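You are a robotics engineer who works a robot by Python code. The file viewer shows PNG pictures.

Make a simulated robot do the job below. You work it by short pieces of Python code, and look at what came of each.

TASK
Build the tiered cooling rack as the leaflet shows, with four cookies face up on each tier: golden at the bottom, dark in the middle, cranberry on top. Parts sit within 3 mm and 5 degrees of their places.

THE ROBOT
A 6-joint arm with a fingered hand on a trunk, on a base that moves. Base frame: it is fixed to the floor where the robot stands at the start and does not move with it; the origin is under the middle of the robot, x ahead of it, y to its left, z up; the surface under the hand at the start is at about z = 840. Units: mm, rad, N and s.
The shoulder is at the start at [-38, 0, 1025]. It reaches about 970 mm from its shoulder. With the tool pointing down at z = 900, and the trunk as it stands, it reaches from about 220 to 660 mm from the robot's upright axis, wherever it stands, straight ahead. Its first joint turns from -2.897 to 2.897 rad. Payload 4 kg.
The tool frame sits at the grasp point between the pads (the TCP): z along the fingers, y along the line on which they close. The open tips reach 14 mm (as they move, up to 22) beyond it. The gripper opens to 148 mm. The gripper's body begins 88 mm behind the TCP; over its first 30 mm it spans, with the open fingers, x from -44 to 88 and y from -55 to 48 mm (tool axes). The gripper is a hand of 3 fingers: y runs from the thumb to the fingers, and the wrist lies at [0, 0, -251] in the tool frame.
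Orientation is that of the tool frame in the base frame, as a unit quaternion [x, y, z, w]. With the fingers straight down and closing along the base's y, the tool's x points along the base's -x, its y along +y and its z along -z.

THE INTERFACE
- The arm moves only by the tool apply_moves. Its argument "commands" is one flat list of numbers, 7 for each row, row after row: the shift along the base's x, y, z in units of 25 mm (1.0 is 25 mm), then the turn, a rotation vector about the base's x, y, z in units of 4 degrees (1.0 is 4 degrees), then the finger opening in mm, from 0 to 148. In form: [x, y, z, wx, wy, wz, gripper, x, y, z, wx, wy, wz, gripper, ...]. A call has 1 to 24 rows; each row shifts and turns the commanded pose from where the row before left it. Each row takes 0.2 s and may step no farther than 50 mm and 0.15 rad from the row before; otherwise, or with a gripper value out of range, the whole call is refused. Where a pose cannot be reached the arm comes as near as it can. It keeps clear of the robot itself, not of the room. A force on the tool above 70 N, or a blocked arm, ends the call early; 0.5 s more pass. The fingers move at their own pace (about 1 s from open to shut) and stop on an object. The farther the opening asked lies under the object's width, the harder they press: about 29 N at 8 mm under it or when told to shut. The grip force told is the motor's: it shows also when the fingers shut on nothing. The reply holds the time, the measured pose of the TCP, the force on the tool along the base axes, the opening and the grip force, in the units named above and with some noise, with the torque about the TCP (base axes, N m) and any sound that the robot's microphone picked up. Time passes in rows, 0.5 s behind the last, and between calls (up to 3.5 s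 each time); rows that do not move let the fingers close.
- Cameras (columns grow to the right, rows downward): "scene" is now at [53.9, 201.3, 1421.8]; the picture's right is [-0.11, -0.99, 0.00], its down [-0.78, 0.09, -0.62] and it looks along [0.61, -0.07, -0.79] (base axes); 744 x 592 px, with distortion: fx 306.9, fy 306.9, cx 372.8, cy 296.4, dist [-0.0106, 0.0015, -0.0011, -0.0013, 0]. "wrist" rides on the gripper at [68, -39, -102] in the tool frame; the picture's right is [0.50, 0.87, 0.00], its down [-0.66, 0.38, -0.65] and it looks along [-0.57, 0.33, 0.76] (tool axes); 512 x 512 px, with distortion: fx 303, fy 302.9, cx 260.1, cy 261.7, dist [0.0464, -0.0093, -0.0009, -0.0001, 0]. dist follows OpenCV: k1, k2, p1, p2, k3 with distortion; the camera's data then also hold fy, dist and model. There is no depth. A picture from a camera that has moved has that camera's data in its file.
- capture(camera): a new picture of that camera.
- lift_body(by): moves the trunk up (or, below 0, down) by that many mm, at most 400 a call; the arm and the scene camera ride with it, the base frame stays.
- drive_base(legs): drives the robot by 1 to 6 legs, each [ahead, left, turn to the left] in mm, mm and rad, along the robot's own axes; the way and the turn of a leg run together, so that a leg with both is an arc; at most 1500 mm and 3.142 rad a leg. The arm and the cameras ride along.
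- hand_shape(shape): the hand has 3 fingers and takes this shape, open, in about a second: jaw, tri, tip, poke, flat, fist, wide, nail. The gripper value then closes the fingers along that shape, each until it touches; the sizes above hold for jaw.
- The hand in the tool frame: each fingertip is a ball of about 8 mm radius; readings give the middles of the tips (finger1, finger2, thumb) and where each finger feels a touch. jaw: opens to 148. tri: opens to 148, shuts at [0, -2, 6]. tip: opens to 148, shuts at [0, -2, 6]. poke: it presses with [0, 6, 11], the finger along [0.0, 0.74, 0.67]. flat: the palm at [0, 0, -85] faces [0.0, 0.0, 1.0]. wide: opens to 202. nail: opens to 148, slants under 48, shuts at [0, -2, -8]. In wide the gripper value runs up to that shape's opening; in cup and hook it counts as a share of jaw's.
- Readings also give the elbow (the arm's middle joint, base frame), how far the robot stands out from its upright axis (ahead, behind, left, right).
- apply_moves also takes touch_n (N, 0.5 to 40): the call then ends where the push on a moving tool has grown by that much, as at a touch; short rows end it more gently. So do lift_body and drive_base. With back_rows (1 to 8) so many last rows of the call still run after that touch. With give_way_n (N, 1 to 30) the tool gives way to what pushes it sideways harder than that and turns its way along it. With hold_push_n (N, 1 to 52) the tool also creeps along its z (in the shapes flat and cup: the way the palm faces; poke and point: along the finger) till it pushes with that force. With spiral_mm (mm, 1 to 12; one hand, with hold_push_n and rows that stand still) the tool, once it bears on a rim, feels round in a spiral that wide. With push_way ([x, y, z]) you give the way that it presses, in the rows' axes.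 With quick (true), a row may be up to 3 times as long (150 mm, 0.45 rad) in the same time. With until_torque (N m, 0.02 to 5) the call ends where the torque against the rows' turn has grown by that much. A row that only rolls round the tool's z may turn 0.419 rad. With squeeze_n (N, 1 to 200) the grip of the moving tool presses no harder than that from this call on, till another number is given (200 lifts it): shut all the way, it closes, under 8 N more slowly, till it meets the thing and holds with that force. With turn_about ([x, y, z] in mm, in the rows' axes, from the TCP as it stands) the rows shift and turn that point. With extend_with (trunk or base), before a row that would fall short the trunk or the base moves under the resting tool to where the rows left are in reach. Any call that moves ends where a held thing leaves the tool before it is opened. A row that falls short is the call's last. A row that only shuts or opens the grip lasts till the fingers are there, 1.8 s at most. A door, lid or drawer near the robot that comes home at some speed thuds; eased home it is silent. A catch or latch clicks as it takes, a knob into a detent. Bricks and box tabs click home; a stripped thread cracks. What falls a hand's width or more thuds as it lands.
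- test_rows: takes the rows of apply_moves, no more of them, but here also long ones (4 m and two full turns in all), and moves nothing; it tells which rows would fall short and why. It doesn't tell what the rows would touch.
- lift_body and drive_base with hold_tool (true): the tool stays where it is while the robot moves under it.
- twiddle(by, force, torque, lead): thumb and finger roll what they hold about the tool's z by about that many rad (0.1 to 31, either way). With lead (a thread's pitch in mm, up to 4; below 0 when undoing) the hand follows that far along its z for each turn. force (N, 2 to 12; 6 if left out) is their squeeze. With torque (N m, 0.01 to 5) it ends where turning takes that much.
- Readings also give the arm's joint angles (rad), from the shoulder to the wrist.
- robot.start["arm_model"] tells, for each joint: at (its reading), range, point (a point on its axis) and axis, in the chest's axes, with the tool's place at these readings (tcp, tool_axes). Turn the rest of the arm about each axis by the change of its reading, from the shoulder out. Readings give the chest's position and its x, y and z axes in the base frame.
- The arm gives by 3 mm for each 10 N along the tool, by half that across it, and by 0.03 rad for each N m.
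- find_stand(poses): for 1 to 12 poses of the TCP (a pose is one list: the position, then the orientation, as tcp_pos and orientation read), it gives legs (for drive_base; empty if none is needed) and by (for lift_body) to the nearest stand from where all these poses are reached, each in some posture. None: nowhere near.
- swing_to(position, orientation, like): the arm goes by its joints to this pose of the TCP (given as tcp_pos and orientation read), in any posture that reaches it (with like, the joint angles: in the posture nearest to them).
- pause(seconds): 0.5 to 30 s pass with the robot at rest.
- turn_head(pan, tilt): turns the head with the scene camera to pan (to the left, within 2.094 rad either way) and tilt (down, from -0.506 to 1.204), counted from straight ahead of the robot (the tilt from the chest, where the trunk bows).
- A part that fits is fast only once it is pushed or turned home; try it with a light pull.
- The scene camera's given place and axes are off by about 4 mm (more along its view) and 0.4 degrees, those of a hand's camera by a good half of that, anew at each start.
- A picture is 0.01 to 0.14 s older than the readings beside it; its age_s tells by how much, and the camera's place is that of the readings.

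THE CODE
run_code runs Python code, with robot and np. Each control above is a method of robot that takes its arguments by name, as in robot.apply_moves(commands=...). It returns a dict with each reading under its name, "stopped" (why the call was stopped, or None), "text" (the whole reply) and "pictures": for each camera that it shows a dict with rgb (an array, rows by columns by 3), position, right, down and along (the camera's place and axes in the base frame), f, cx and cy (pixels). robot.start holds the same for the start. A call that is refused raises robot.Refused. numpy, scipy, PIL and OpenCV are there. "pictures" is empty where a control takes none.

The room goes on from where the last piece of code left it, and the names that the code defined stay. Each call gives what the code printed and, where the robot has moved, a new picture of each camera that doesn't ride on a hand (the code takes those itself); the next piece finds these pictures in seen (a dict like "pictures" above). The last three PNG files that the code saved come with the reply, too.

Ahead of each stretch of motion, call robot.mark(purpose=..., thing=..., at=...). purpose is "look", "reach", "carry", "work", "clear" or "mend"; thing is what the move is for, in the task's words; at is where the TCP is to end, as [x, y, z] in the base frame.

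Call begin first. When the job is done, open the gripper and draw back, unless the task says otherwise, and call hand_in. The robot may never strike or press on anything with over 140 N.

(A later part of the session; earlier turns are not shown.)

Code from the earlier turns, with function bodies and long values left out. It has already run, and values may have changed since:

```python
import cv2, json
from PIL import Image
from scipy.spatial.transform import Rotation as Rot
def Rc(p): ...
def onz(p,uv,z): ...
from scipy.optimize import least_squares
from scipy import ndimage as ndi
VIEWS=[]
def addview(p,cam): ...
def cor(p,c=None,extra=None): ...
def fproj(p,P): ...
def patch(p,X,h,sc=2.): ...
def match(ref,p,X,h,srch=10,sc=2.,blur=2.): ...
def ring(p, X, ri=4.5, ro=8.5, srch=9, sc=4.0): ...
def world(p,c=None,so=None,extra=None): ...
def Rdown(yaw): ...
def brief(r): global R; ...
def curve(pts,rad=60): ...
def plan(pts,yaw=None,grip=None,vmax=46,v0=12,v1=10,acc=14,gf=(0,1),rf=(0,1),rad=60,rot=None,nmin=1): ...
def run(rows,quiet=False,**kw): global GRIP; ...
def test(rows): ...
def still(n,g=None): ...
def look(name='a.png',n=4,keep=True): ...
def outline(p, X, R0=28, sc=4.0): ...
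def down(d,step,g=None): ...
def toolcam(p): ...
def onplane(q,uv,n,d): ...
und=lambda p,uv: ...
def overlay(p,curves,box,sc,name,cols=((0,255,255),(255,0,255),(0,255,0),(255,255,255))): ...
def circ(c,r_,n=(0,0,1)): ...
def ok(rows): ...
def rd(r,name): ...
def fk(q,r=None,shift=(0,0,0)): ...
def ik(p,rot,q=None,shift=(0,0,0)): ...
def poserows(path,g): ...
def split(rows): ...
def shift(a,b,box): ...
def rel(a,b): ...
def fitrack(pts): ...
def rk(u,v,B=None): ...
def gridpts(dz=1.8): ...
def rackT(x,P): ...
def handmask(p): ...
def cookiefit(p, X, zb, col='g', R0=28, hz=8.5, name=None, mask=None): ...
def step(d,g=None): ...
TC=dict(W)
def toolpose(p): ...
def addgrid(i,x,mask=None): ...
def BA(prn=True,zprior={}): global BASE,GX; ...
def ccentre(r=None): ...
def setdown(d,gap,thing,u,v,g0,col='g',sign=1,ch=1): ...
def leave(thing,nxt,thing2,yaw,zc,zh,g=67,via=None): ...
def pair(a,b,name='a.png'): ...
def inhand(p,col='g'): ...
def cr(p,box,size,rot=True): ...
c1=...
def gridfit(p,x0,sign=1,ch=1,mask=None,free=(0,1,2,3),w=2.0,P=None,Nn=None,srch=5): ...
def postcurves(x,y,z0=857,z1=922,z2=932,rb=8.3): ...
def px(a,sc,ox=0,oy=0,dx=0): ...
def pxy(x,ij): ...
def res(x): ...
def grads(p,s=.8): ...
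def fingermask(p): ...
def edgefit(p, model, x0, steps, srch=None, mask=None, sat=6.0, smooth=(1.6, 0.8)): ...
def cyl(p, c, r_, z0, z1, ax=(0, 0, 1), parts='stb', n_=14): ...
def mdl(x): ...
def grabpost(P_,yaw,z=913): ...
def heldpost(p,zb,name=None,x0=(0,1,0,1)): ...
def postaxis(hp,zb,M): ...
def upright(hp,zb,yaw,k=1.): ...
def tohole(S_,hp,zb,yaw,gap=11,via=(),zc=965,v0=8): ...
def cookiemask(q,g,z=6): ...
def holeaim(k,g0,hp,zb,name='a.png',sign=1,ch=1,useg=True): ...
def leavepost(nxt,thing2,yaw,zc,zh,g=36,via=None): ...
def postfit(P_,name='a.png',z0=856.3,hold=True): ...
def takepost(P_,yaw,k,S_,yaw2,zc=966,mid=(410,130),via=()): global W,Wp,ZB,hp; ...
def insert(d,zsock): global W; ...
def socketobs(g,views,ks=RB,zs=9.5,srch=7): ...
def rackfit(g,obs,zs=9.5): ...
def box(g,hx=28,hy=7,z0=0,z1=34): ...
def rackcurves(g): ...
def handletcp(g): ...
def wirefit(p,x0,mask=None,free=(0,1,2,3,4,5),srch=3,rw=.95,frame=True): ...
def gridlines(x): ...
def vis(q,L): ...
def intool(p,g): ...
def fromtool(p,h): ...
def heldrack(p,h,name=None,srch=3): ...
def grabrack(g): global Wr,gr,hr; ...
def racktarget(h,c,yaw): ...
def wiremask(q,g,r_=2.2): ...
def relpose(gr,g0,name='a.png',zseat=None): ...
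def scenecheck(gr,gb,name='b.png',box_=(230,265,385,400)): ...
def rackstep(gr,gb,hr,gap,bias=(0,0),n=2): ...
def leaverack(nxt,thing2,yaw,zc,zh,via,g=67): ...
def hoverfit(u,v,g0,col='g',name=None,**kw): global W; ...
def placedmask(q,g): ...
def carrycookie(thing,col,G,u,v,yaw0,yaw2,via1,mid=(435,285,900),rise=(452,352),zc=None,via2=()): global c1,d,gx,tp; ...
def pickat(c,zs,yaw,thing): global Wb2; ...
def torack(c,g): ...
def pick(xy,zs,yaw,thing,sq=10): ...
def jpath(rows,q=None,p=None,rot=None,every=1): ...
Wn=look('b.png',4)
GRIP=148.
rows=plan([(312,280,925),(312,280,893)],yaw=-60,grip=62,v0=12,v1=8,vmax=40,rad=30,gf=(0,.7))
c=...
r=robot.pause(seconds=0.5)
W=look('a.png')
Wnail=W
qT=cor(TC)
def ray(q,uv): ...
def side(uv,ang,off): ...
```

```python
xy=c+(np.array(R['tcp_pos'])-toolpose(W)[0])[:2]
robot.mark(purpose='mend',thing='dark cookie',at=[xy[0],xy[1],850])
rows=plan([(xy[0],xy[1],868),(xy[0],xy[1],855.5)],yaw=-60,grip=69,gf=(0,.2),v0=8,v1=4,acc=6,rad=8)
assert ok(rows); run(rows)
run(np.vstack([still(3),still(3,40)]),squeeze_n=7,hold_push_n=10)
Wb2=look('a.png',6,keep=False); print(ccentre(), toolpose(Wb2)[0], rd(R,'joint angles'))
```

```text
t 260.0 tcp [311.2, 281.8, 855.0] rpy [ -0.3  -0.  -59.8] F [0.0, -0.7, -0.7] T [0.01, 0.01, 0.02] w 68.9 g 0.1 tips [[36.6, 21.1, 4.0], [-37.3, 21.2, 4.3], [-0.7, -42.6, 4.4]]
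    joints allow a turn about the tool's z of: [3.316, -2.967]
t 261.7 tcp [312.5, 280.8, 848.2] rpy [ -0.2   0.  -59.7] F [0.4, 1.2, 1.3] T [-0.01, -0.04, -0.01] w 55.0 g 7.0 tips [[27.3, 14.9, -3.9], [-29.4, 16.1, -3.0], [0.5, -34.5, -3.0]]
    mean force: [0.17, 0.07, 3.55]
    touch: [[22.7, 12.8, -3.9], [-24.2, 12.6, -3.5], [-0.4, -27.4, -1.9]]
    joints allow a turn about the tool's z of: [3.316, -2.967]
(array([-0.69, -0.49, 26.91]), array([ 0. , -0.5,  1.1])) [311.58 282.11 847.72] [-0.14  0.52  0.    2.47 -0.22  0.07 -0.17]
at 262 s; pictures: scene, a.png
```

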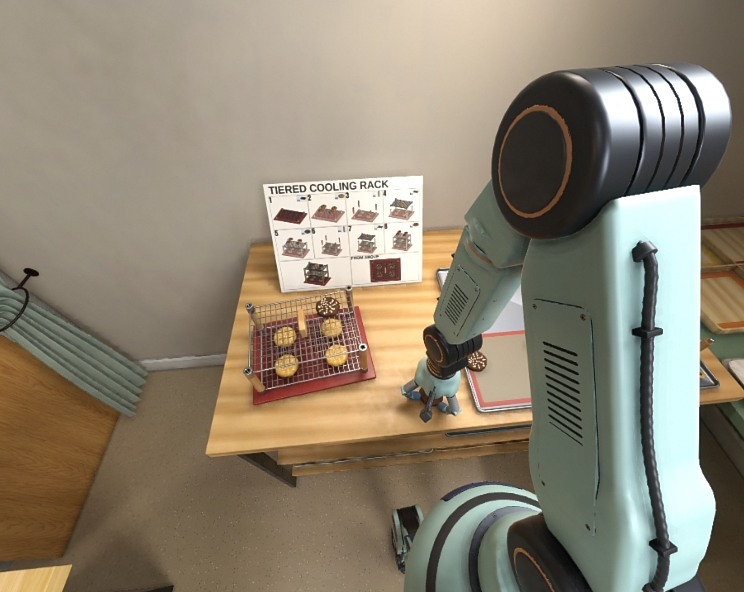

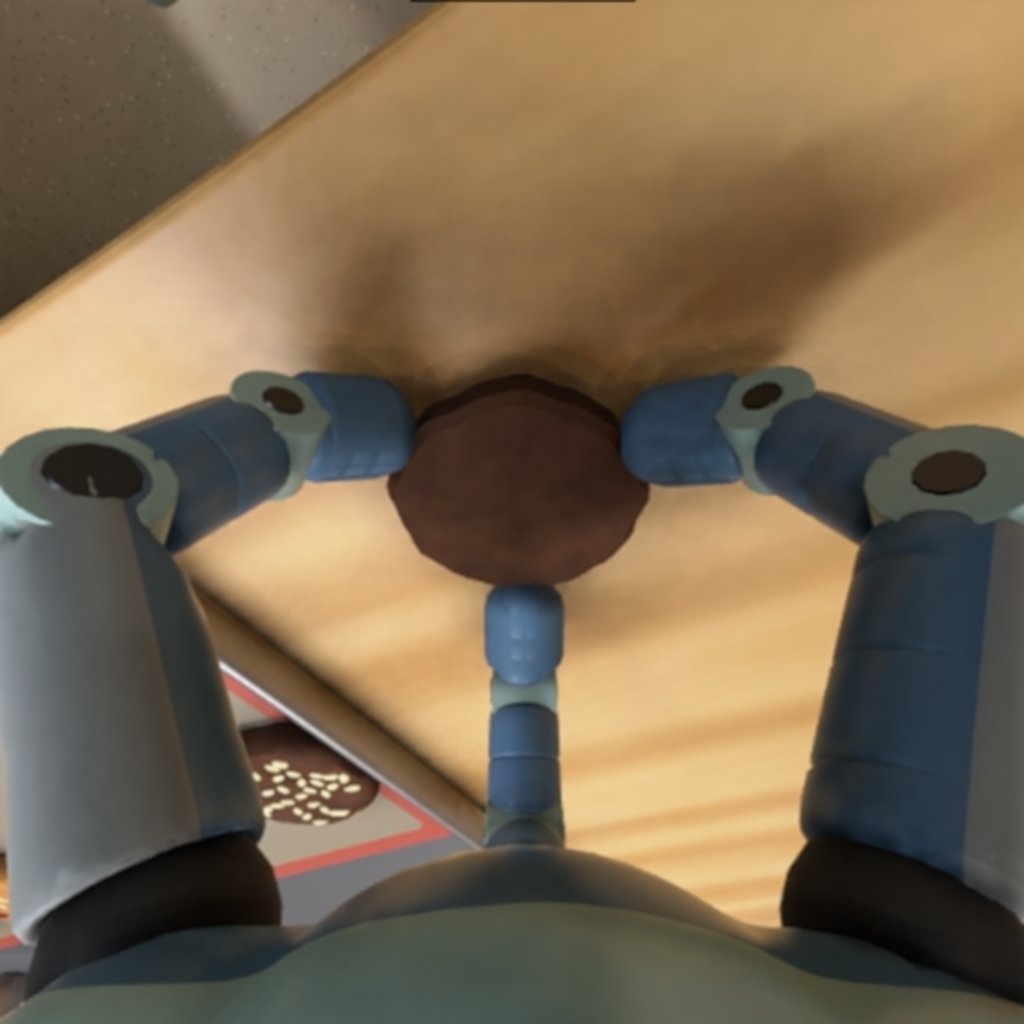

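```python
def depthfit(p,tips,col='d'):
    tp,M=toolpose(p); T_=np.array(tips); s=least_squares(lambda c:np.linalg.norm(T_[:,:2]-c[:2],axis=1)-c[2],[0,0,30]); out=[]
    for dz in (6,8,10,12,14,16,18):
        c_,rr,n_,e=cookiefit(world(p),tp,tp[2]-dz,hz=10.8,col=col); v=M.T@np.r_[c_-tp[:2],0]; out.append((dz,(v[:2]-s.x[:2])@[.866,-.5],rr,e))
    out=np.array(out); k=np.polyfit(out[:,1],out[:,0],1); print(out.round(2).tolist()); return k[1], k[1]-T_[:,2].mean()
print('nail',depthfit(Wb2,R['fingertips']))
print('jaw d4',depthfit(c1,[[27.9,15.7,5.0],[-30.6,18,5.5],[-0.4,-31.8,5.7]]))
print('jaw d1',depthfit(VIEWS[44],[[29.5,16.5,5.0],[-28.3,15.9,4.8],[-0.5,-33.0,5.7]]))
```

```text
[[6.0, 1.25, 27.3, 0.3], [8.0, -0.33, 27.8, 0.29], [10.0, -1.89, 28.3, 0.29], [12.0, -3.48, 28.9, 0.26], [14.0, -5.02, 29.4, 0.28], [16.0, -6.59, 29.9, 0.27], [18.0, -8.04, 30.4, 0.24]]
nail (np.float64(7.570862509356612), np.float64(10.870862509356613))
[[6.0, 7.53, 25.7, 0.38], [8.0, 6.01, 26.3, 0.35], [10.0, 4.49, 26.8, 0.31], [12.0, 2.97, 27.2, 0.35], [14.0, 1.45, 27.8, 0.39], [16.0, 0.03, 28.2, 0.46], [18.0, -1.48, 28.7, 0.5]]
jaw d4 (np.float64(15.993476667285327), np.float64(10.593476667285326))
[[6.0, 6.0, 25.9, 0.74], [8.0, 4.62, 26.5, 0.92], [10.0, 3.0, 27.0, 0.85], [12.0, 1.52, 27.5, 0.94], [14.0, 0.04, 28.0, 0.82], [16.0, -1.44, 28.4, 0.85], [18.0, -2.82, 28.9, 0.91]]
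jaw d1 (np.float64(14.103108797701882), np.float64(8.936442131035214))
at 262 s; pictures: none, as the robot has not moved
```

```python
robot.mark(purpose='mend',thing='dark cookie',at=[312,281,844])
run(still(4),hold_push_n=16)
Wb3=look('a.png',6,keep=False); print(ccentre(), toolpose(Wb3)[0], rd(R,'joint angles'))
print('nail',depthfit(Wb3,R['fingertips']))
```

```text
t 262.9 tcp [312.3, 281.2, 843.7] rpy [ -0.4  -0.1 -59.7] F [-0.4, 0.2, 14.9] T [-0.15, 0.05, 0.07] w 52.1 g 6.6 tips [[27.9, 16.0, -6.0], [-27.5, 16.6, -6.4], [-0.3, -33.3, -5.4]]
    mean force: [-0.49, 0.42, 8.88]
    touch: [[23.8, 12.8, -5.4], [-23.7, 13.0, -6.0], [0.2, -30.3, 0.9]]
    joints allow a turn about the tool's z of: [3.316, -3.316]
(array([-0.01, -2.17, 28.13]), array([0.6, 0.4, 6.3])) [311.52 280.65 841.75] [-0.14  0.54  0.    2.46 -0.3   0.05 -0.09]
[[6.0, -3.1, 29.0, 0.36], [8.0, -4.76, 29.6, 0.36], [10.0, -6.4, 30.2, 0.34], [12.0, -0.33, 25.7, 1.98], [14.0, -1.51, 24.1, 1.04], [16.0, -4.22, 25.7, 1.36], [18.0, -4.32, 24.8, 1.03]]
nail (np.float64(12.65163223938942), np.float64(18.58496557272275))
at 263 s; pictures: scene, a.png
```

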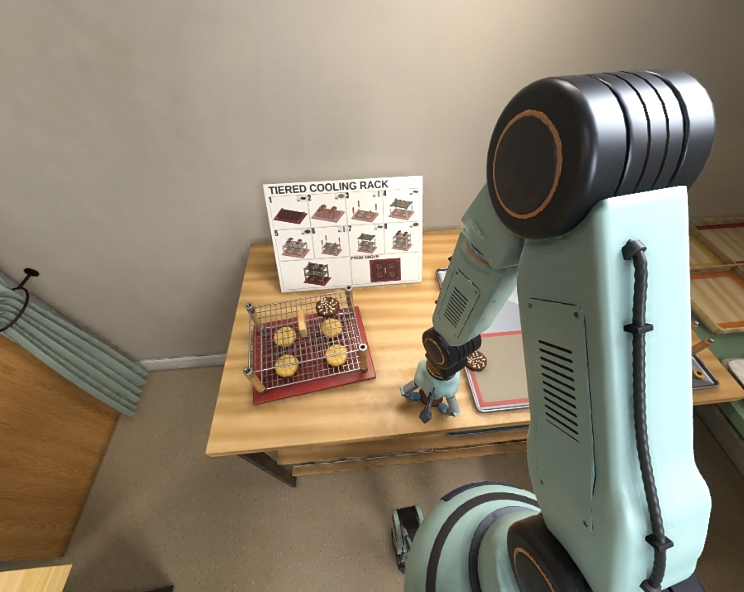

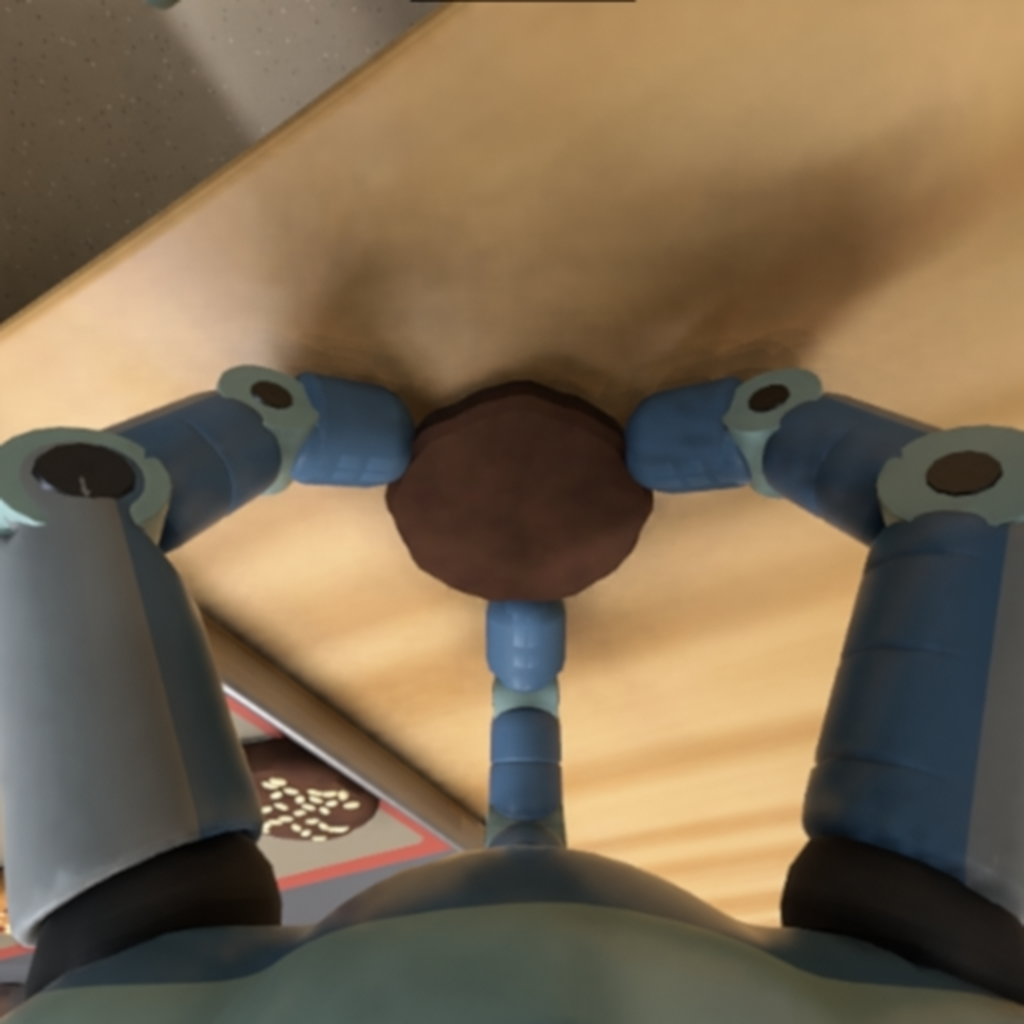

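```python
def depthfit(p,tips,col='d'):
    tp,M=toolpose(p); T_=np.array(tips); s=least_squares(lambda c:np.linalg.norm(T_[:,:2]-c[:2],axis=1)-c[2],[0,0,30]); out=[]
    for dz in T_[:,2].mean()+np.array([6,8,10,12]):
        c_,rr,n_,e=cookiefit(world(p),tp,tp[2]-dz,hz=10.8,col=col); v=M.T@np.r_[c_-tp[:2],0]; out.append((dz,(v[:2]-s.x[:2])@[.866,-.5],rr,e))
    out=np.array(out); k=np.polyfit(out[:,1],out[:,0],1); return round(k[1],1), round(k[1]-T_[:,2].mean(),1)
robot.mark(purpose='mend',thing='dark cookie',at=[500,245,849])
run(np.vstack([step((0,0,3)),step((0,0,4)),step((0,0,4))]))
Wb4=look(None,6,keep=False); print('lifted',toolpose(Wb4)[0],depthfit(Wb4,R['fingertips']))
rows=plan([(500,245,R['tcp_pos'][2])],v0=10,v1=10,vmax=32,acc=10)
assert ok(rows); run(rows)
Wb5=look('b.png',6,keep=False); print('moved',toolpose(Wb5)[0],depthfit(Wb5,R['fingertips']),shift(Wb4,Wb5,(190,180,330,310)))
Image.fromarray(np.hstack([cr(v,(170,160,350,330),(540,510),False) for v in (Wb3,Wb4,Wb5)])).save('a.png')
```

```text
t 263.9 tcp [311.0, 279.9, 850.5] rpy [ -0.3  -0.  -59.8] F [-0.2, -0.1, -1.1] T [-0.04, 0.0, -0.04] w 52.8 g 7.1 tips [[26.8, 16.8, -5.8], [-28.5, 16.9, -4.8], [0.4, -34.4, -2.1]]
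    touch: [[21.9, 13.3, -4.2], [-24.2, 13.9, -5.4], [-1.4, -28.1, -2.8]]
    joints allow a turn about the tool's z of: [3.316, -2.967]
lifted [311.79 281.06 851.39] (np.float64(4.0), np.float64(8.2))
t 266.0 tcp [501.5, 246.4, 849.6] rpy [ -0.3   0.1 -59.7] F [-0.3, -0.4, 1.0] T [-0.02, -0.01, -0.02] w 52.8 g 6.4 tips [[26.8, 16.8, -5.8], [-28.2, 17.0, -5.7], [0.4, -34.4, -2.1]]
    touch: [[20.9, 14.1, -4.4], [-24.3, 13.3, -4.2], [-0.9, -27.9, -2.7]]
    joints allow a turn about the tool's z of: [3.491, -2.443]
moved [500.9  244.53 849.3 ] (np.float64(4.2), np.float64(8.7)) [-0.72  0.82 -0.35 -1.72]
at 266 s; pictures: scene, b.png, a.png
```

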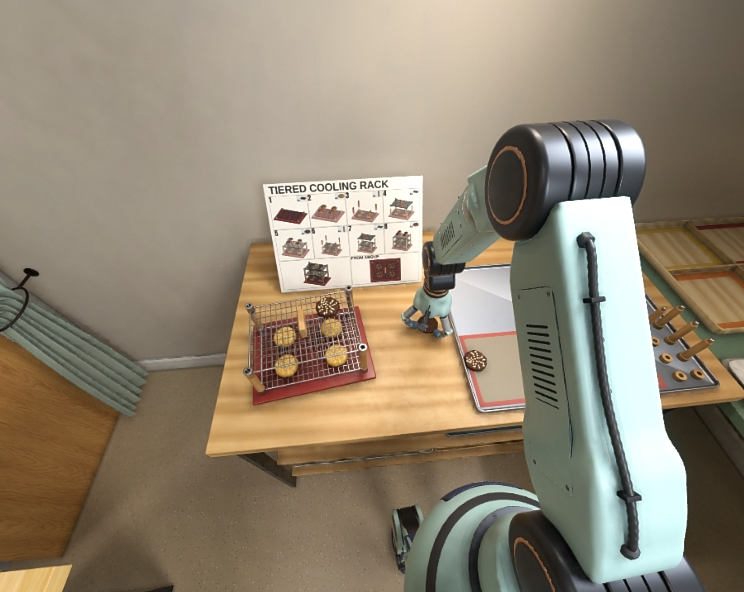

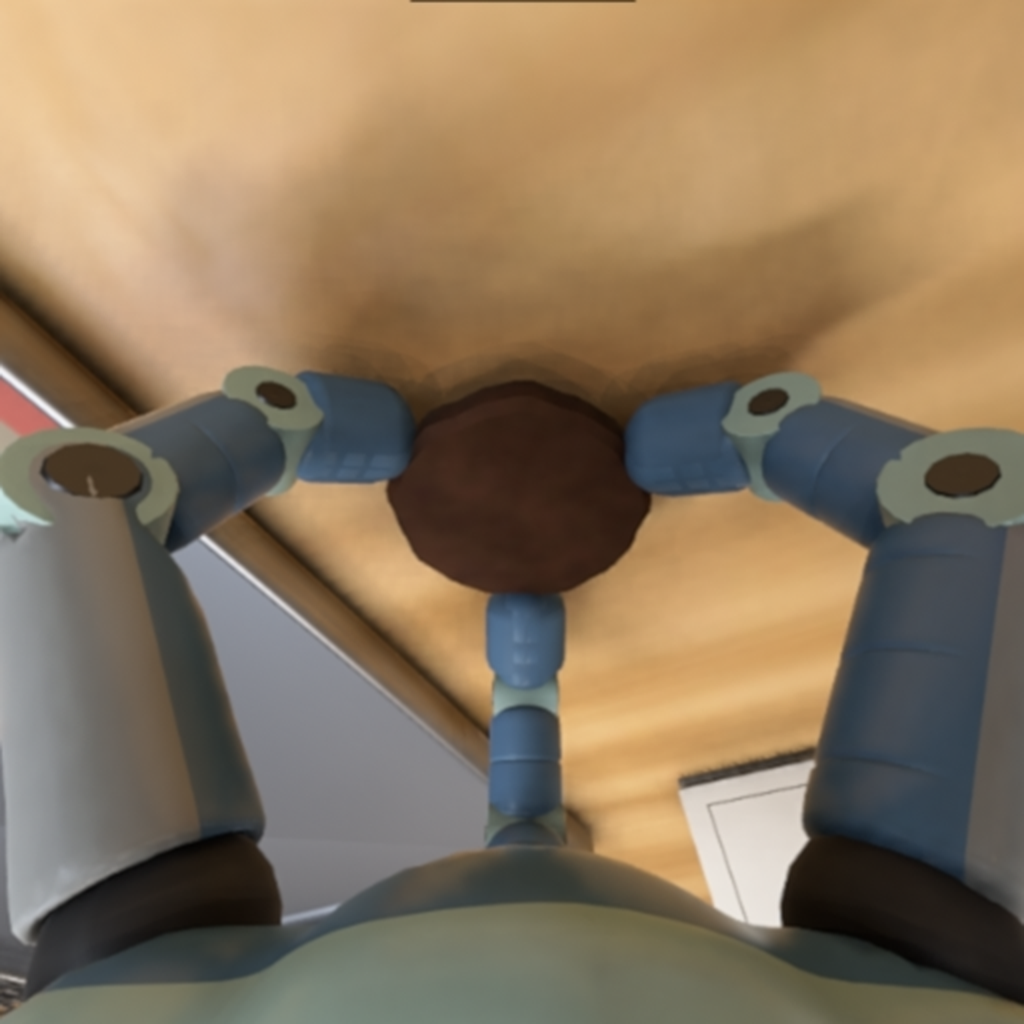

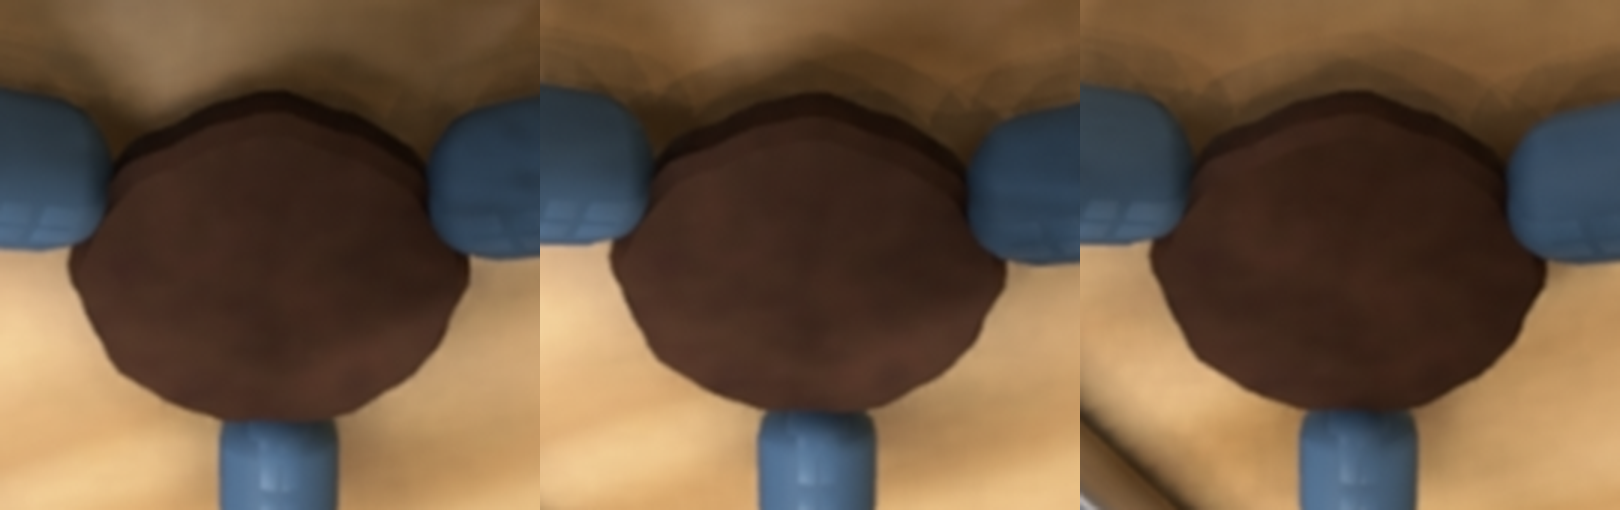

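```python
def edges(p):
    I=cv2.GaussianBlur(p['rgb'].astype(np.float32),(0,0),.7); out=[]
    for (x0,x1,y0,y1) in ((250,270,182,200),(228,238,280,300),(288,298,278,298),(255,268,290,304)):
        pr=(I[y0:y1,x0:x1,0] if y0!=290 else I[y0:y1,x0:x1,2]).mean(1); g=np.abs(np.gradient(pr)); k=g.argmax(); w_=g[max(k-3,0):k+4]**2
        out.append(y0+(np.arange(max(k-3,0),max(k-3,0)+len(w_))*w_).sum()/w_.sum())
    return np.round(out,2)
print(edges(Wb4),edges(Wb5))
Ls=[Wb5]
for s_ in (3,5,8):
    r=robot.pause(seconds=s_); brief(r)
    w=look(None,8,keep=False); Ls.append(w); print(edges(w),shift(Wb5,w,(190,180,330,310)))
    if r['stopped']: break
Image.fromarray(np.hstack([cr(v,(170,160,350,330),(400,378),False) for v in Ls])).save('a.png')
```

```text
[190.69 292.65 290.07 301.62] [189.98 292.32 290.16 297.29]
t 269.0 tcp [501.3, 246.5, 849.8] rpy [ -0.3  -0.  -59.8] F [0.9, 0.4, -0.8] T [-0.03, 0.01, -0.01] w 52.8 g 7.0 tips [[26.8, 16.8, -5.8], [-28.2, 17.0, -5.7], [0.4, -34.4, -2.1]]
    mean force: [0.1, -0.09, 0.11]
    touch: [[22.5, 14.4, -4.9], [-24.5, 13.6, -5.0], [-0.6, -27.4, -2.3]]
[189.97 292.34 290.13 297.23] [-0.   -0.02 -0.03 -0.  ]
t 274.0 tcp [501.3, 246.5, 849.8] rpy [ -0.3  -0.  -59.8] F [-0.2, -0.2, -0.3] T [-0.02, 0.0, 0.01] w 52.8 g 7.1 tips [[26.8, 16.8, -5.8], [-28.2, 17.0, -5.7], [0.4, -34.4, -2.1]]
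    mean force: [-0.13, 0.01, -0.02]
    touch: [[22.7, 13.5, -5.4], [-23.5, 12.5, -4.7], [-1.7, -27.7, -2.8]]
[189.96 292.35 290.14 297.24] [-0.   -0.02 -0.03 -0.01]
t 282.0 tcp [501.3, 246.5, 849.8] rpy [ -0.3  -0.  -59.8] F [0.3, -0.4, -0.5] T [0.0, 0.0, 0.01] w 52.8 g 7.2 tips [[26.8, 16.8, -5.8], [-28.2, 17.0, -5.7], [0.4, -34.4, -2.1]]
    mean force: [-0.02, -0.05, -0.02]
    touch: [[21.8, 13.9, -5.1], [-23.8, 12.5, -5.3], [0.1, -27.7, -2.9]]
[189.96 292.35 290.14 297.22] [ 0.   -0.02 -0.03  0.  ]
at 282 s; pictures: scene, a.png
```

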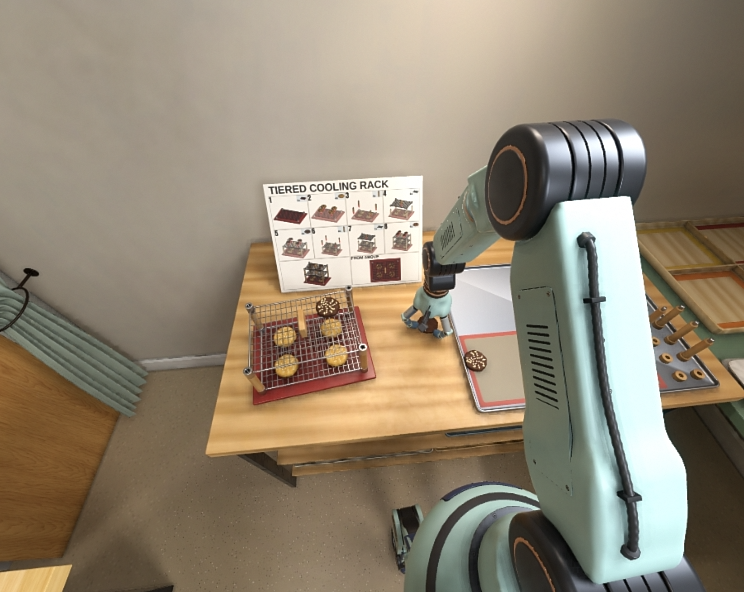

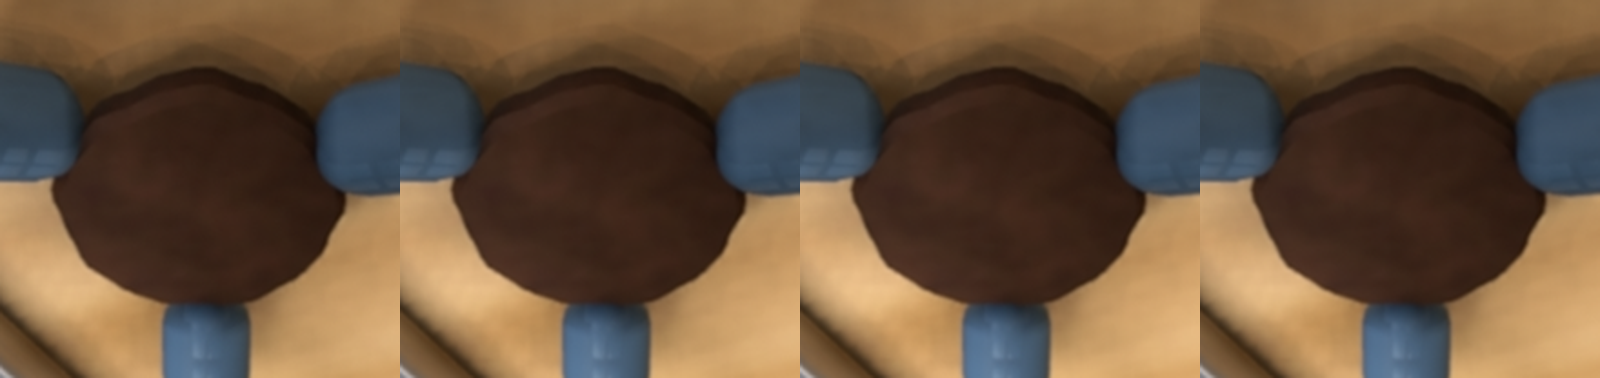

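```python
W=Ls[-1]; q=world(W)
def yprof(p,xs,z,ys=np.arange(165,205,.1)):
    q=world(p); I=p['rgb'].astype(np.float32); out=[]
    for x in xs:
        uv=fproj(q,np.c_[np.full(len(ys),x),ys,np.full(len(ys),z)])
        out.append(np.stack([ndi.map_coordinates(I[...,c],[uv[:,1],uv[:,0]],order=1) for c in range(3)],1))
    return np.array(out)
tiles=[]
for p,xs in ((W,np.arange(520,560,.2)),(W,np.arange(440,465,.125)),(VIEWS[46],np.arange(290,330,.2)),(Wn,np.arange(330,370,.2))):
    print(world(p)['position'])
    t=yprof(p,xs,840.); tiles.append(np.clip(t*1.4,0,255).astype(np.uint8))
im=np.vstack(tiles).copy()
for y in range(165,205,5): cv2.line(im,(int((y-165)*10),0),(int((y-165)*10),12),(0,255,0),1); cv2.putText(im,str(y),(int((y-165)*10)+2,24),0,.4,(0,255,0),1)
Image.fromarray(im).resize((800,im.shape[0]),Image.LANCZOS).save('a.png')
Image.fromarray(cr(W,(0,110,300,450),(900,1020),False)).save('b.png')
```

```text
[427.93 286.55 954.75]
[427.93 286.55 954.75]
[226.32 257.74 996.45]
[ 327.51  341.02 1049.94]
at 282 s; pictures: a.png, b.png
```

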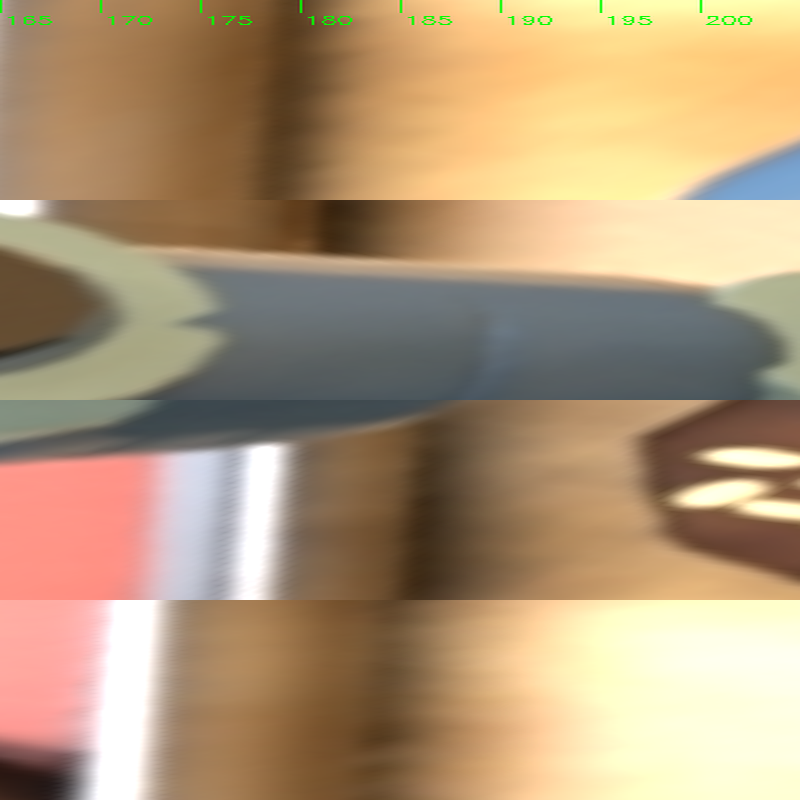

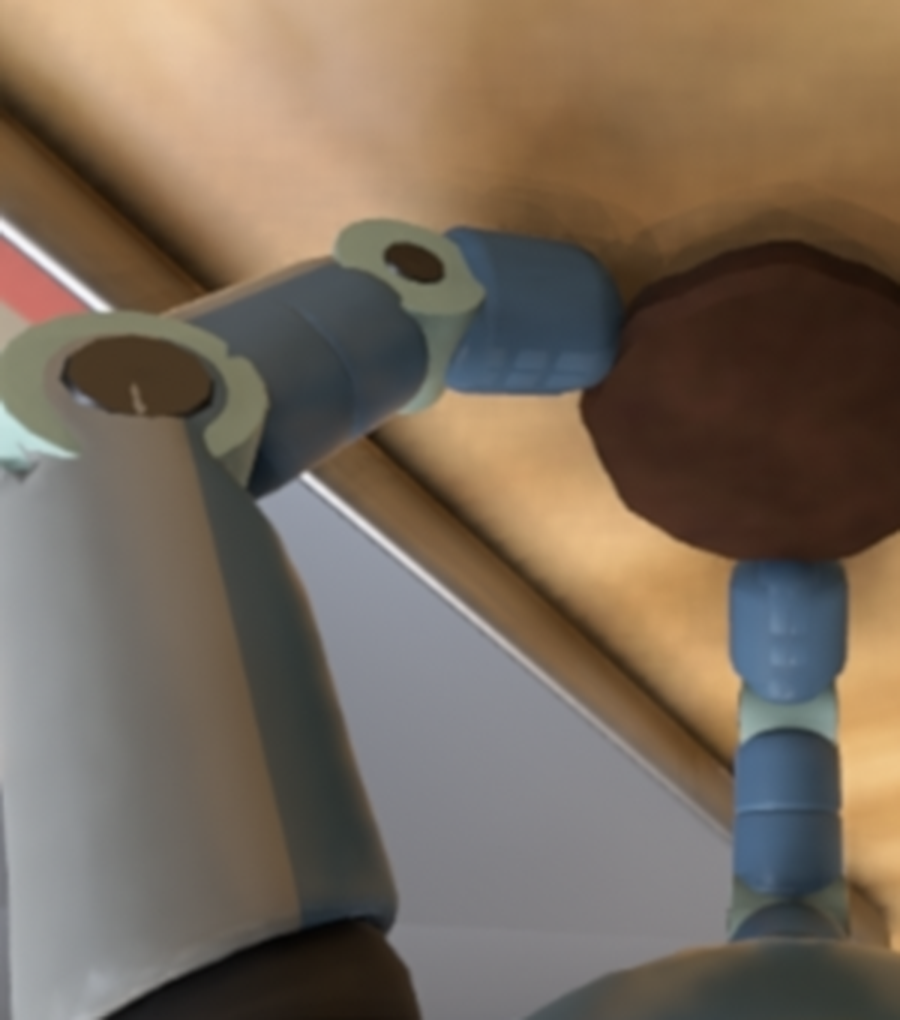

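```python
robot.mark(purpose='mend',thing='dark cookie',at=[500,228,851])
run(np.vstack([step((-.3,-8,-.5)),step((-.3,-7,-1.2)),step((-.2,-3,-1.3))]))
rows=np.vstack([step((0,0,2.5)),step((0,0,2.5)),step((0,0,1.0))]); rows[:,6]=64
run(rows)
W=look('a.png',6); c,rr,npt,e=cookiefit(world(W),(500,228),840,'d',hz=10.8); print(c,rr,npt,e,toolpose(W)[0])
```

```text
t 282.9 tcp [502.4, 228.4, 847.2] rpy [ -0.3  -0.  -59.8] F [-0.6, -0.4, -0.1] T [-0.01, -0.01, -0.01] w 52.8 g 6.5 tips [[26.8, 16.8, -5.8], [-28.2, 17.0, -5.7], [0.4, -34.4, -2.1]]
    touch: [[21.6, 13.8, -5.3], [-25.0, 13.7, -4.9], [-0.9, -27.5, -3.4]]
    joints allow a turn about the tool's z of: [3.491, -2.443]
t 284.0 tcp [499.7, 229.0, 852.8] rpy [ -0.3  -0.  -59.8] F [-0.4, 0.4, 0.8] T [0.01, -0.01, -0.02] w 62.6 g 0.1 tips [[32.2, 19.2, 0.7], [-33.9, 20.2, 0.4], [-0.1, -39.5, 1.7]]
    joints allow a turn about the tool's z of: [3.491, -2.443]
[501.01 225.72] 28.3 69 0.32 [499.77 228.14 853.61]
at 284 s; pictures: scene, a.png
```

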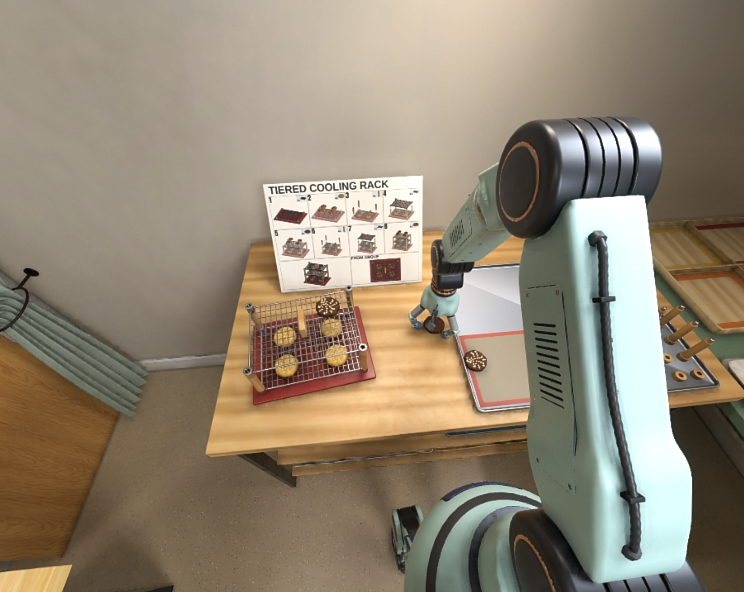

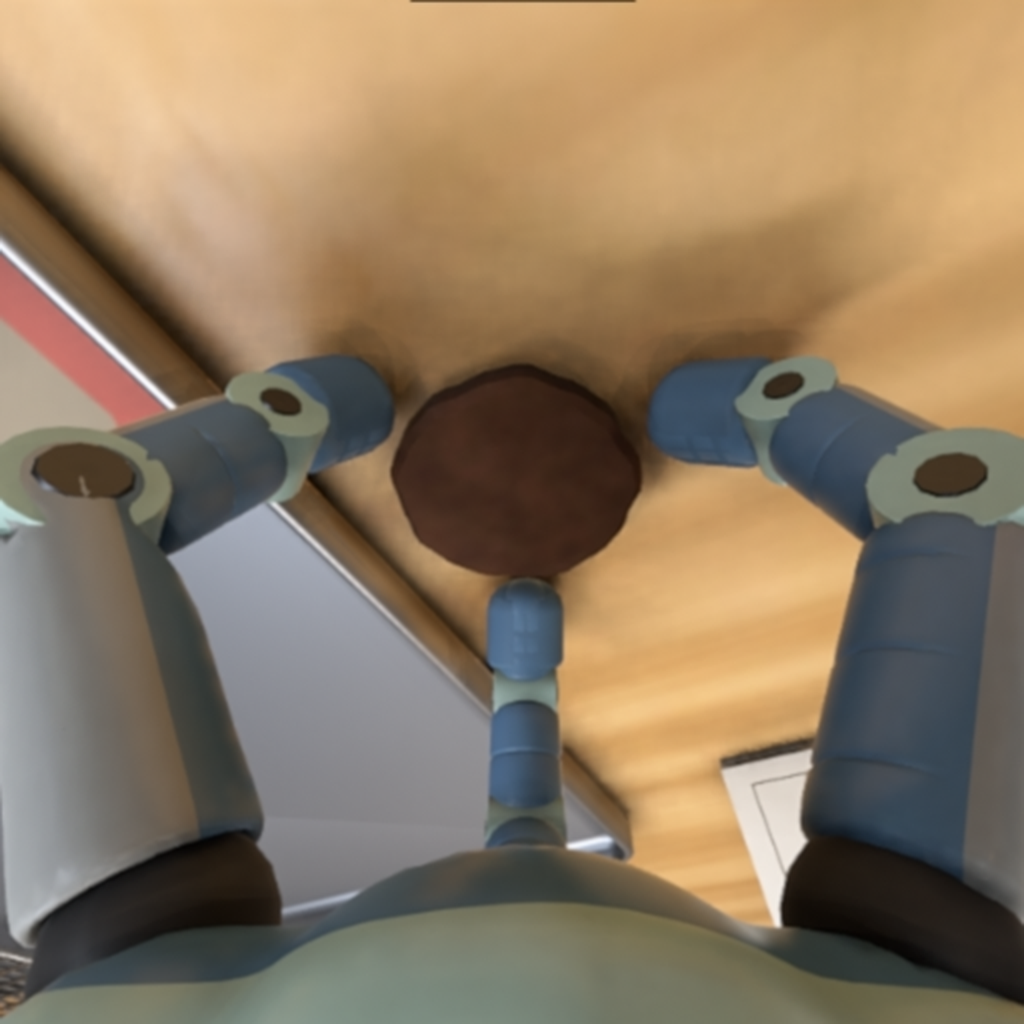

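```python
TIP=np.array([32.4,19.0,.5])
def tiprows(seq,tip=None,g=None,p=None,rot=None):
    tip=TIP if tip is None else tip
    if p is None:
        p=(np.array(R['tcp_pos'])+toolpose(W)[0])/2; rot=Rot.from_quat(R['orientation'])
    rows=[]
    for P_,r_ in seq:
        t=np.array(P_)-r_.apply(tip); rows.append(np.r_[(t-p)/25,np.degrees((r_*rot.inv()).as_rotvec())/4,GRIP if g is None else g]); p,rot=t,r_
    return np.array(rows)
nw=np.array([np.cos(np.radians(88.4)),np.sin(np.radians(88.4)),0]); aw=np.array([nw[1],-nw[0],0])
def RT(t,yaw=-61.6): return Rot.from_rotvec(-np.radians(t)*aw)*Rdown(yaw)
foot=np.r_[c,840]-nw*(c[1]-179.9)/nw[1]; print('foot',foot)
def PW(s,z): return foot+nw*s+[0,0,z]
robot.mark(purpose='mend',thing='dark cookie',at=list(PW(60,9.3)-RT(25).apply(TIP)))
seq=[(PW(86,12.2),RT(4,-60.3)),(PW(86,11.5),RT(11,-61)),(PW(85.5,10.6),RT(18)),(PW(84,9.8),RT(23)),(PW(80,9.4),RT(25)),(PW(74,9.4),RT(25)),(PW(69,9.4),RT(25)),(PW(66,9.4),RT(25))]
rows=tiprows(seq); jpath(rows)
if ok(rows):
    run(rows)
    W=look('a.png',6); c,rr,npt,e=cookiefit(world(W),PW(32,0),840,'d',hz=10.8); tp,M=toolpose(W)
    print(c,rr,npt,e,'cookie s',(np.r_[c,840]-foot)@nw,'a',(np.r_[c,840]-foot)@aw); P_=tp+M@TIP-foot; print('tip s,a,z',P_@nw,P_@aw,P_[2])
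```

```text
foot [499.73 179.9  840.  ]
0 [502. 229. 855.] [-0.01  0.71  0.    1.85 -0.15  0.5  -0.37] 0.0
1 [501. 230. 859.] [-0.08  0.71  0.    1.85 -0.39  0.55 -0.09] 0.0
2 [501. 230. 862.] [-0.14  0.73  0.    1.83 -0.57  0.63  0.13] 0.0
3 [501. 230. 865.] [-0.18  0.74  0.    1.81 -0.67  0.7   0.24] 0.0
4 [501. 226. 865.] [-0.19  0.75  0.    1.81 -0.7   0.72  0.28] 0.0
5 [501. 220. 865.] [-0.17  0.75  0.    1.81 -0.71  0.72  0.27] 0.0
6 [500. 215. 865.] [-0.16  0.75  0.    1.82 -0.71  0.71  0.27] 0.0
7 [500. 212. 865.] [-0.16  0.75  0.    1.82 -0.72  0.71  0.27] 0.0
t 285.9 tcp [501.4, 211.8, 866.0] rpy [-12.9 -21.5 -59. ] F [0.8, 0.1, -1.3] T [0.0, 0.01, -0.01] w 63.6 g 0.1 tips [[34.3, 20.3, 1.3], [-33.9, 20.2, 0.4], [-0.1, -39.5, 1.7]]
    joints allow a turn about the tool's z of: [2.618, -3.142]
[500.47 210.69] 28.4 79 0.49 cookie s 30.799285593399215 a -0.12073848353437452
tip s,a,z 65.7359003536515 0.84977591101061 9.84968570162755
at 286 s; pictures: scene, a.png
```

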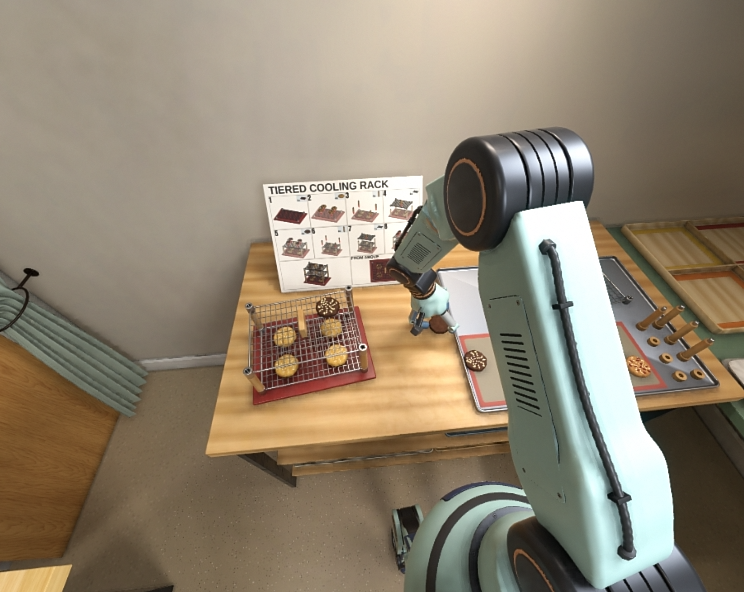

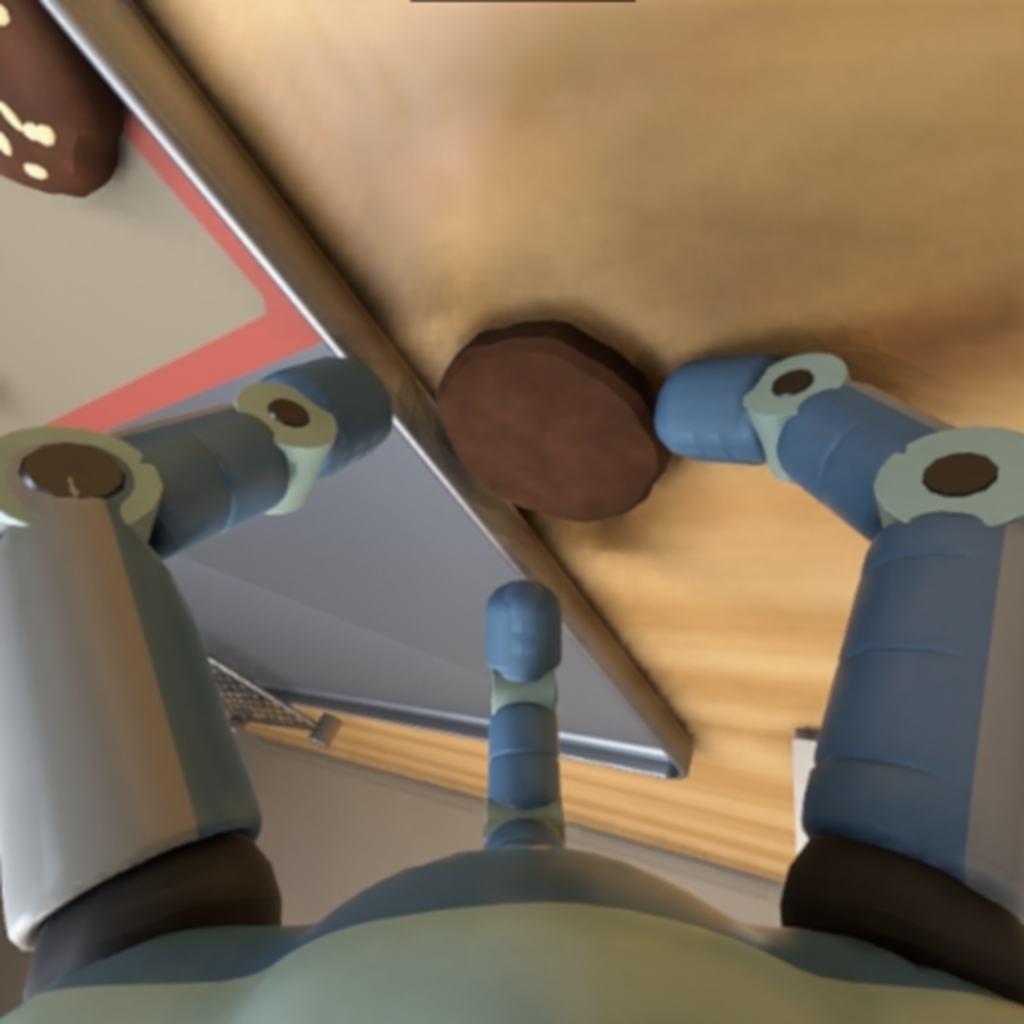

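```python
def arcP(th,pre,D=55.8,h=11.,r=7.2):
    t=np.radians(th); e1=np.array([np.cos(t),np.sin(t)]); e2=np.array([-np.sin(t),np.cos(t)]); O=np.array([h*np.sin(t),0])
    N=np.array([-5.4,-8.4]); tb=max(9.4-r*t,-(N@e2)+1.5) if th<14 else -(N@e2)+min(1.5+th/40,3)
    P=O+(D+max(r,-(N@e1)-.7)-pre)*e1+tb*e2; return P
for th in (0,5,10,15,20,30,40,50,60,70,80,90): print(th,arcP(th,3).round(1))
robot.mark(purpose='mend',thing='dark cookie',at=list(PW(*arcP(40,3))-RT(25).apply(TIP)))
rows=tiprows([(PW(63.5,9.4)+aw*.3,RT(25)),(PW(61.8,9.4),RT(25)),(PW(60.2,9.4),RT(25))])
run(np.vstack([rows,still(3)]),touch_n=2.5)
W=look('a.png',6); c,rr,npt,e=cookiefit(world(W),PW(29,0),840,'d',hz=10.8); tp,M=toolpose(W)
print('cookie s',(np.r_[c,840]-foot)@nw,'a',(np.r_[c,840]-foot)@aw); P_=tp+M@TIP-foot; print('tip s,a,z',P_@nw,P_@aw,P_[2])
```

```text
0 [60.   9.9]
5 [59.9 14.6]
10 [59.5 19.1]
15 [58.6 23.8]
20 [57.4 28.1]
30 [54.9 36.4]
40 [50.8 43.8]
50 [45.2 50.1]
60 [38.4 55. ]
70 [30.7 58.4]
80 [22.3 60.2]
90 [13.4 60.5]
t 287.3 tcp [500.4, 206.6, 866.1] rpy [-13.3 -21.4 -59.1] F [-0.3, 0.8, 1.8] T [0.05, 0.01, 0.01] w 63.2 g 0.0 tips [[34.5, 21.5, 1.0], [-33.9, 20.2, 0.4], [-0.1, -39.5, 1.7]]
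    mean force: [0.24, 1.21, 0.71]
    touch: [[30.9, 17.7, 5.1], -, -]
    joints allow a turn about the tool's z of: [2.618, -3.142]
cookie s 27.993391594432598 a -1.1762099312562162
tip s,a,z 60.86853431352865 -0.4918429396479431 9.383418774528877
at 287 s; pictures: scene, a.png
```

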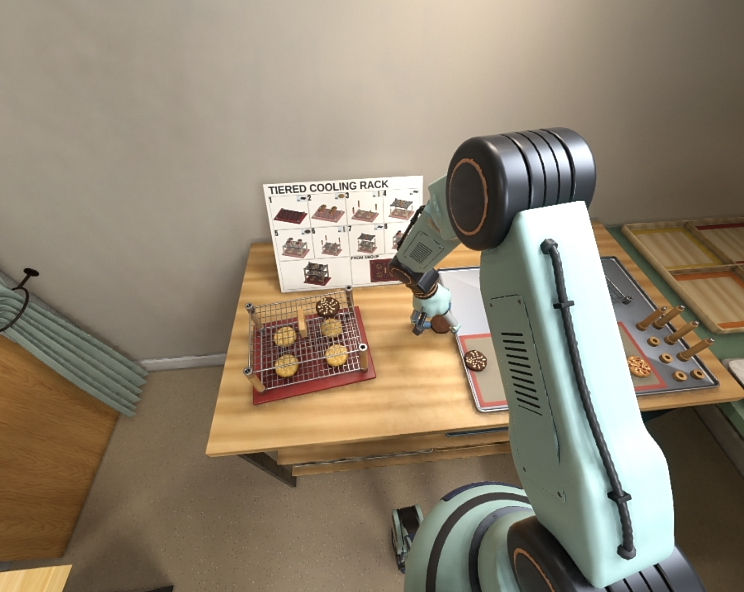

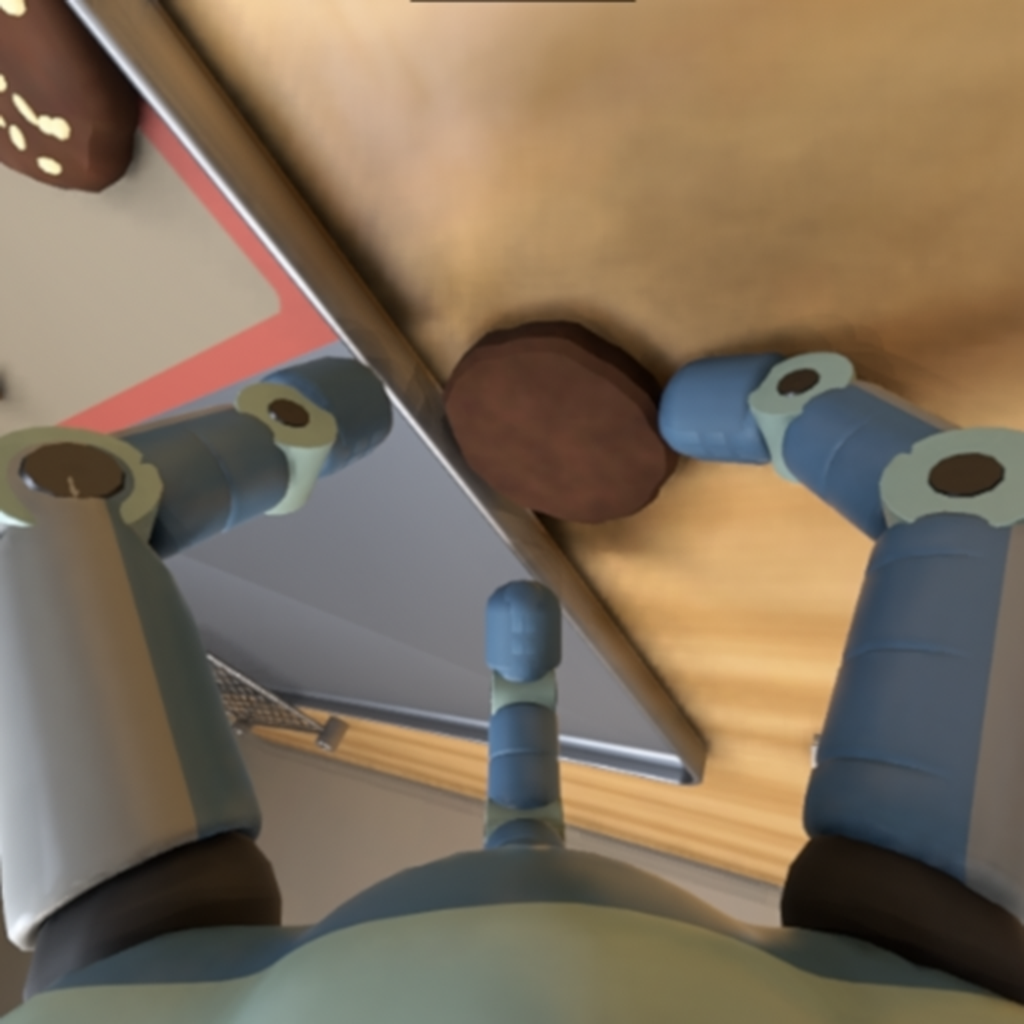

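```python
def arcrows(pts):
    P=np.array([PW(*p) for p in pts]); return np.c_[np.diff(P,axis=0)/25,np.zeros((len(P)-1,3)),np.full(len(P)-1,GRIP)]
def tipstate():
    global W
    W=look('a.png',5); tp,M=toolpose(W); P_=tp+M@TIP-foot; print('tip s,a,z',np.round([P_@nw,P_@aw,P_[2]],1))
pts=[(60.2,9.4)]+[arcP(t,p_) for t,p_ in ((3,3.5),(8,3.5),(14,3.5),(21,3.5),(28,3.2),(35,3),(41,3),(45,3))]
run(np.vstack([arcrows(pts),still(2)]),touch_n=5); tipstate()
```

```text
t 289.7 tcp [499.0, 194.2, 903.3] rpy [-13.3 -21.4 -59.1] F [-0.2, 0.2, 0.4] T [0.01, 0.02, -0.06] w 63.2 g 0.0 tips [[33.8, 20.6, 0.2], [-33.9, 20.2, 0.4], [-0.1, -39.5, 1.7]]
    mean force: [-0.14, 0.44, 0.06]
    touch: [[31.9, 18.9, 7.2], -, -]
    joints allow a turn about the tool's z of: [2.793, -3.142]
tip s,a,z [48.1 -2.1 47.4]
at 290 s; pictures: scene, a.png
```

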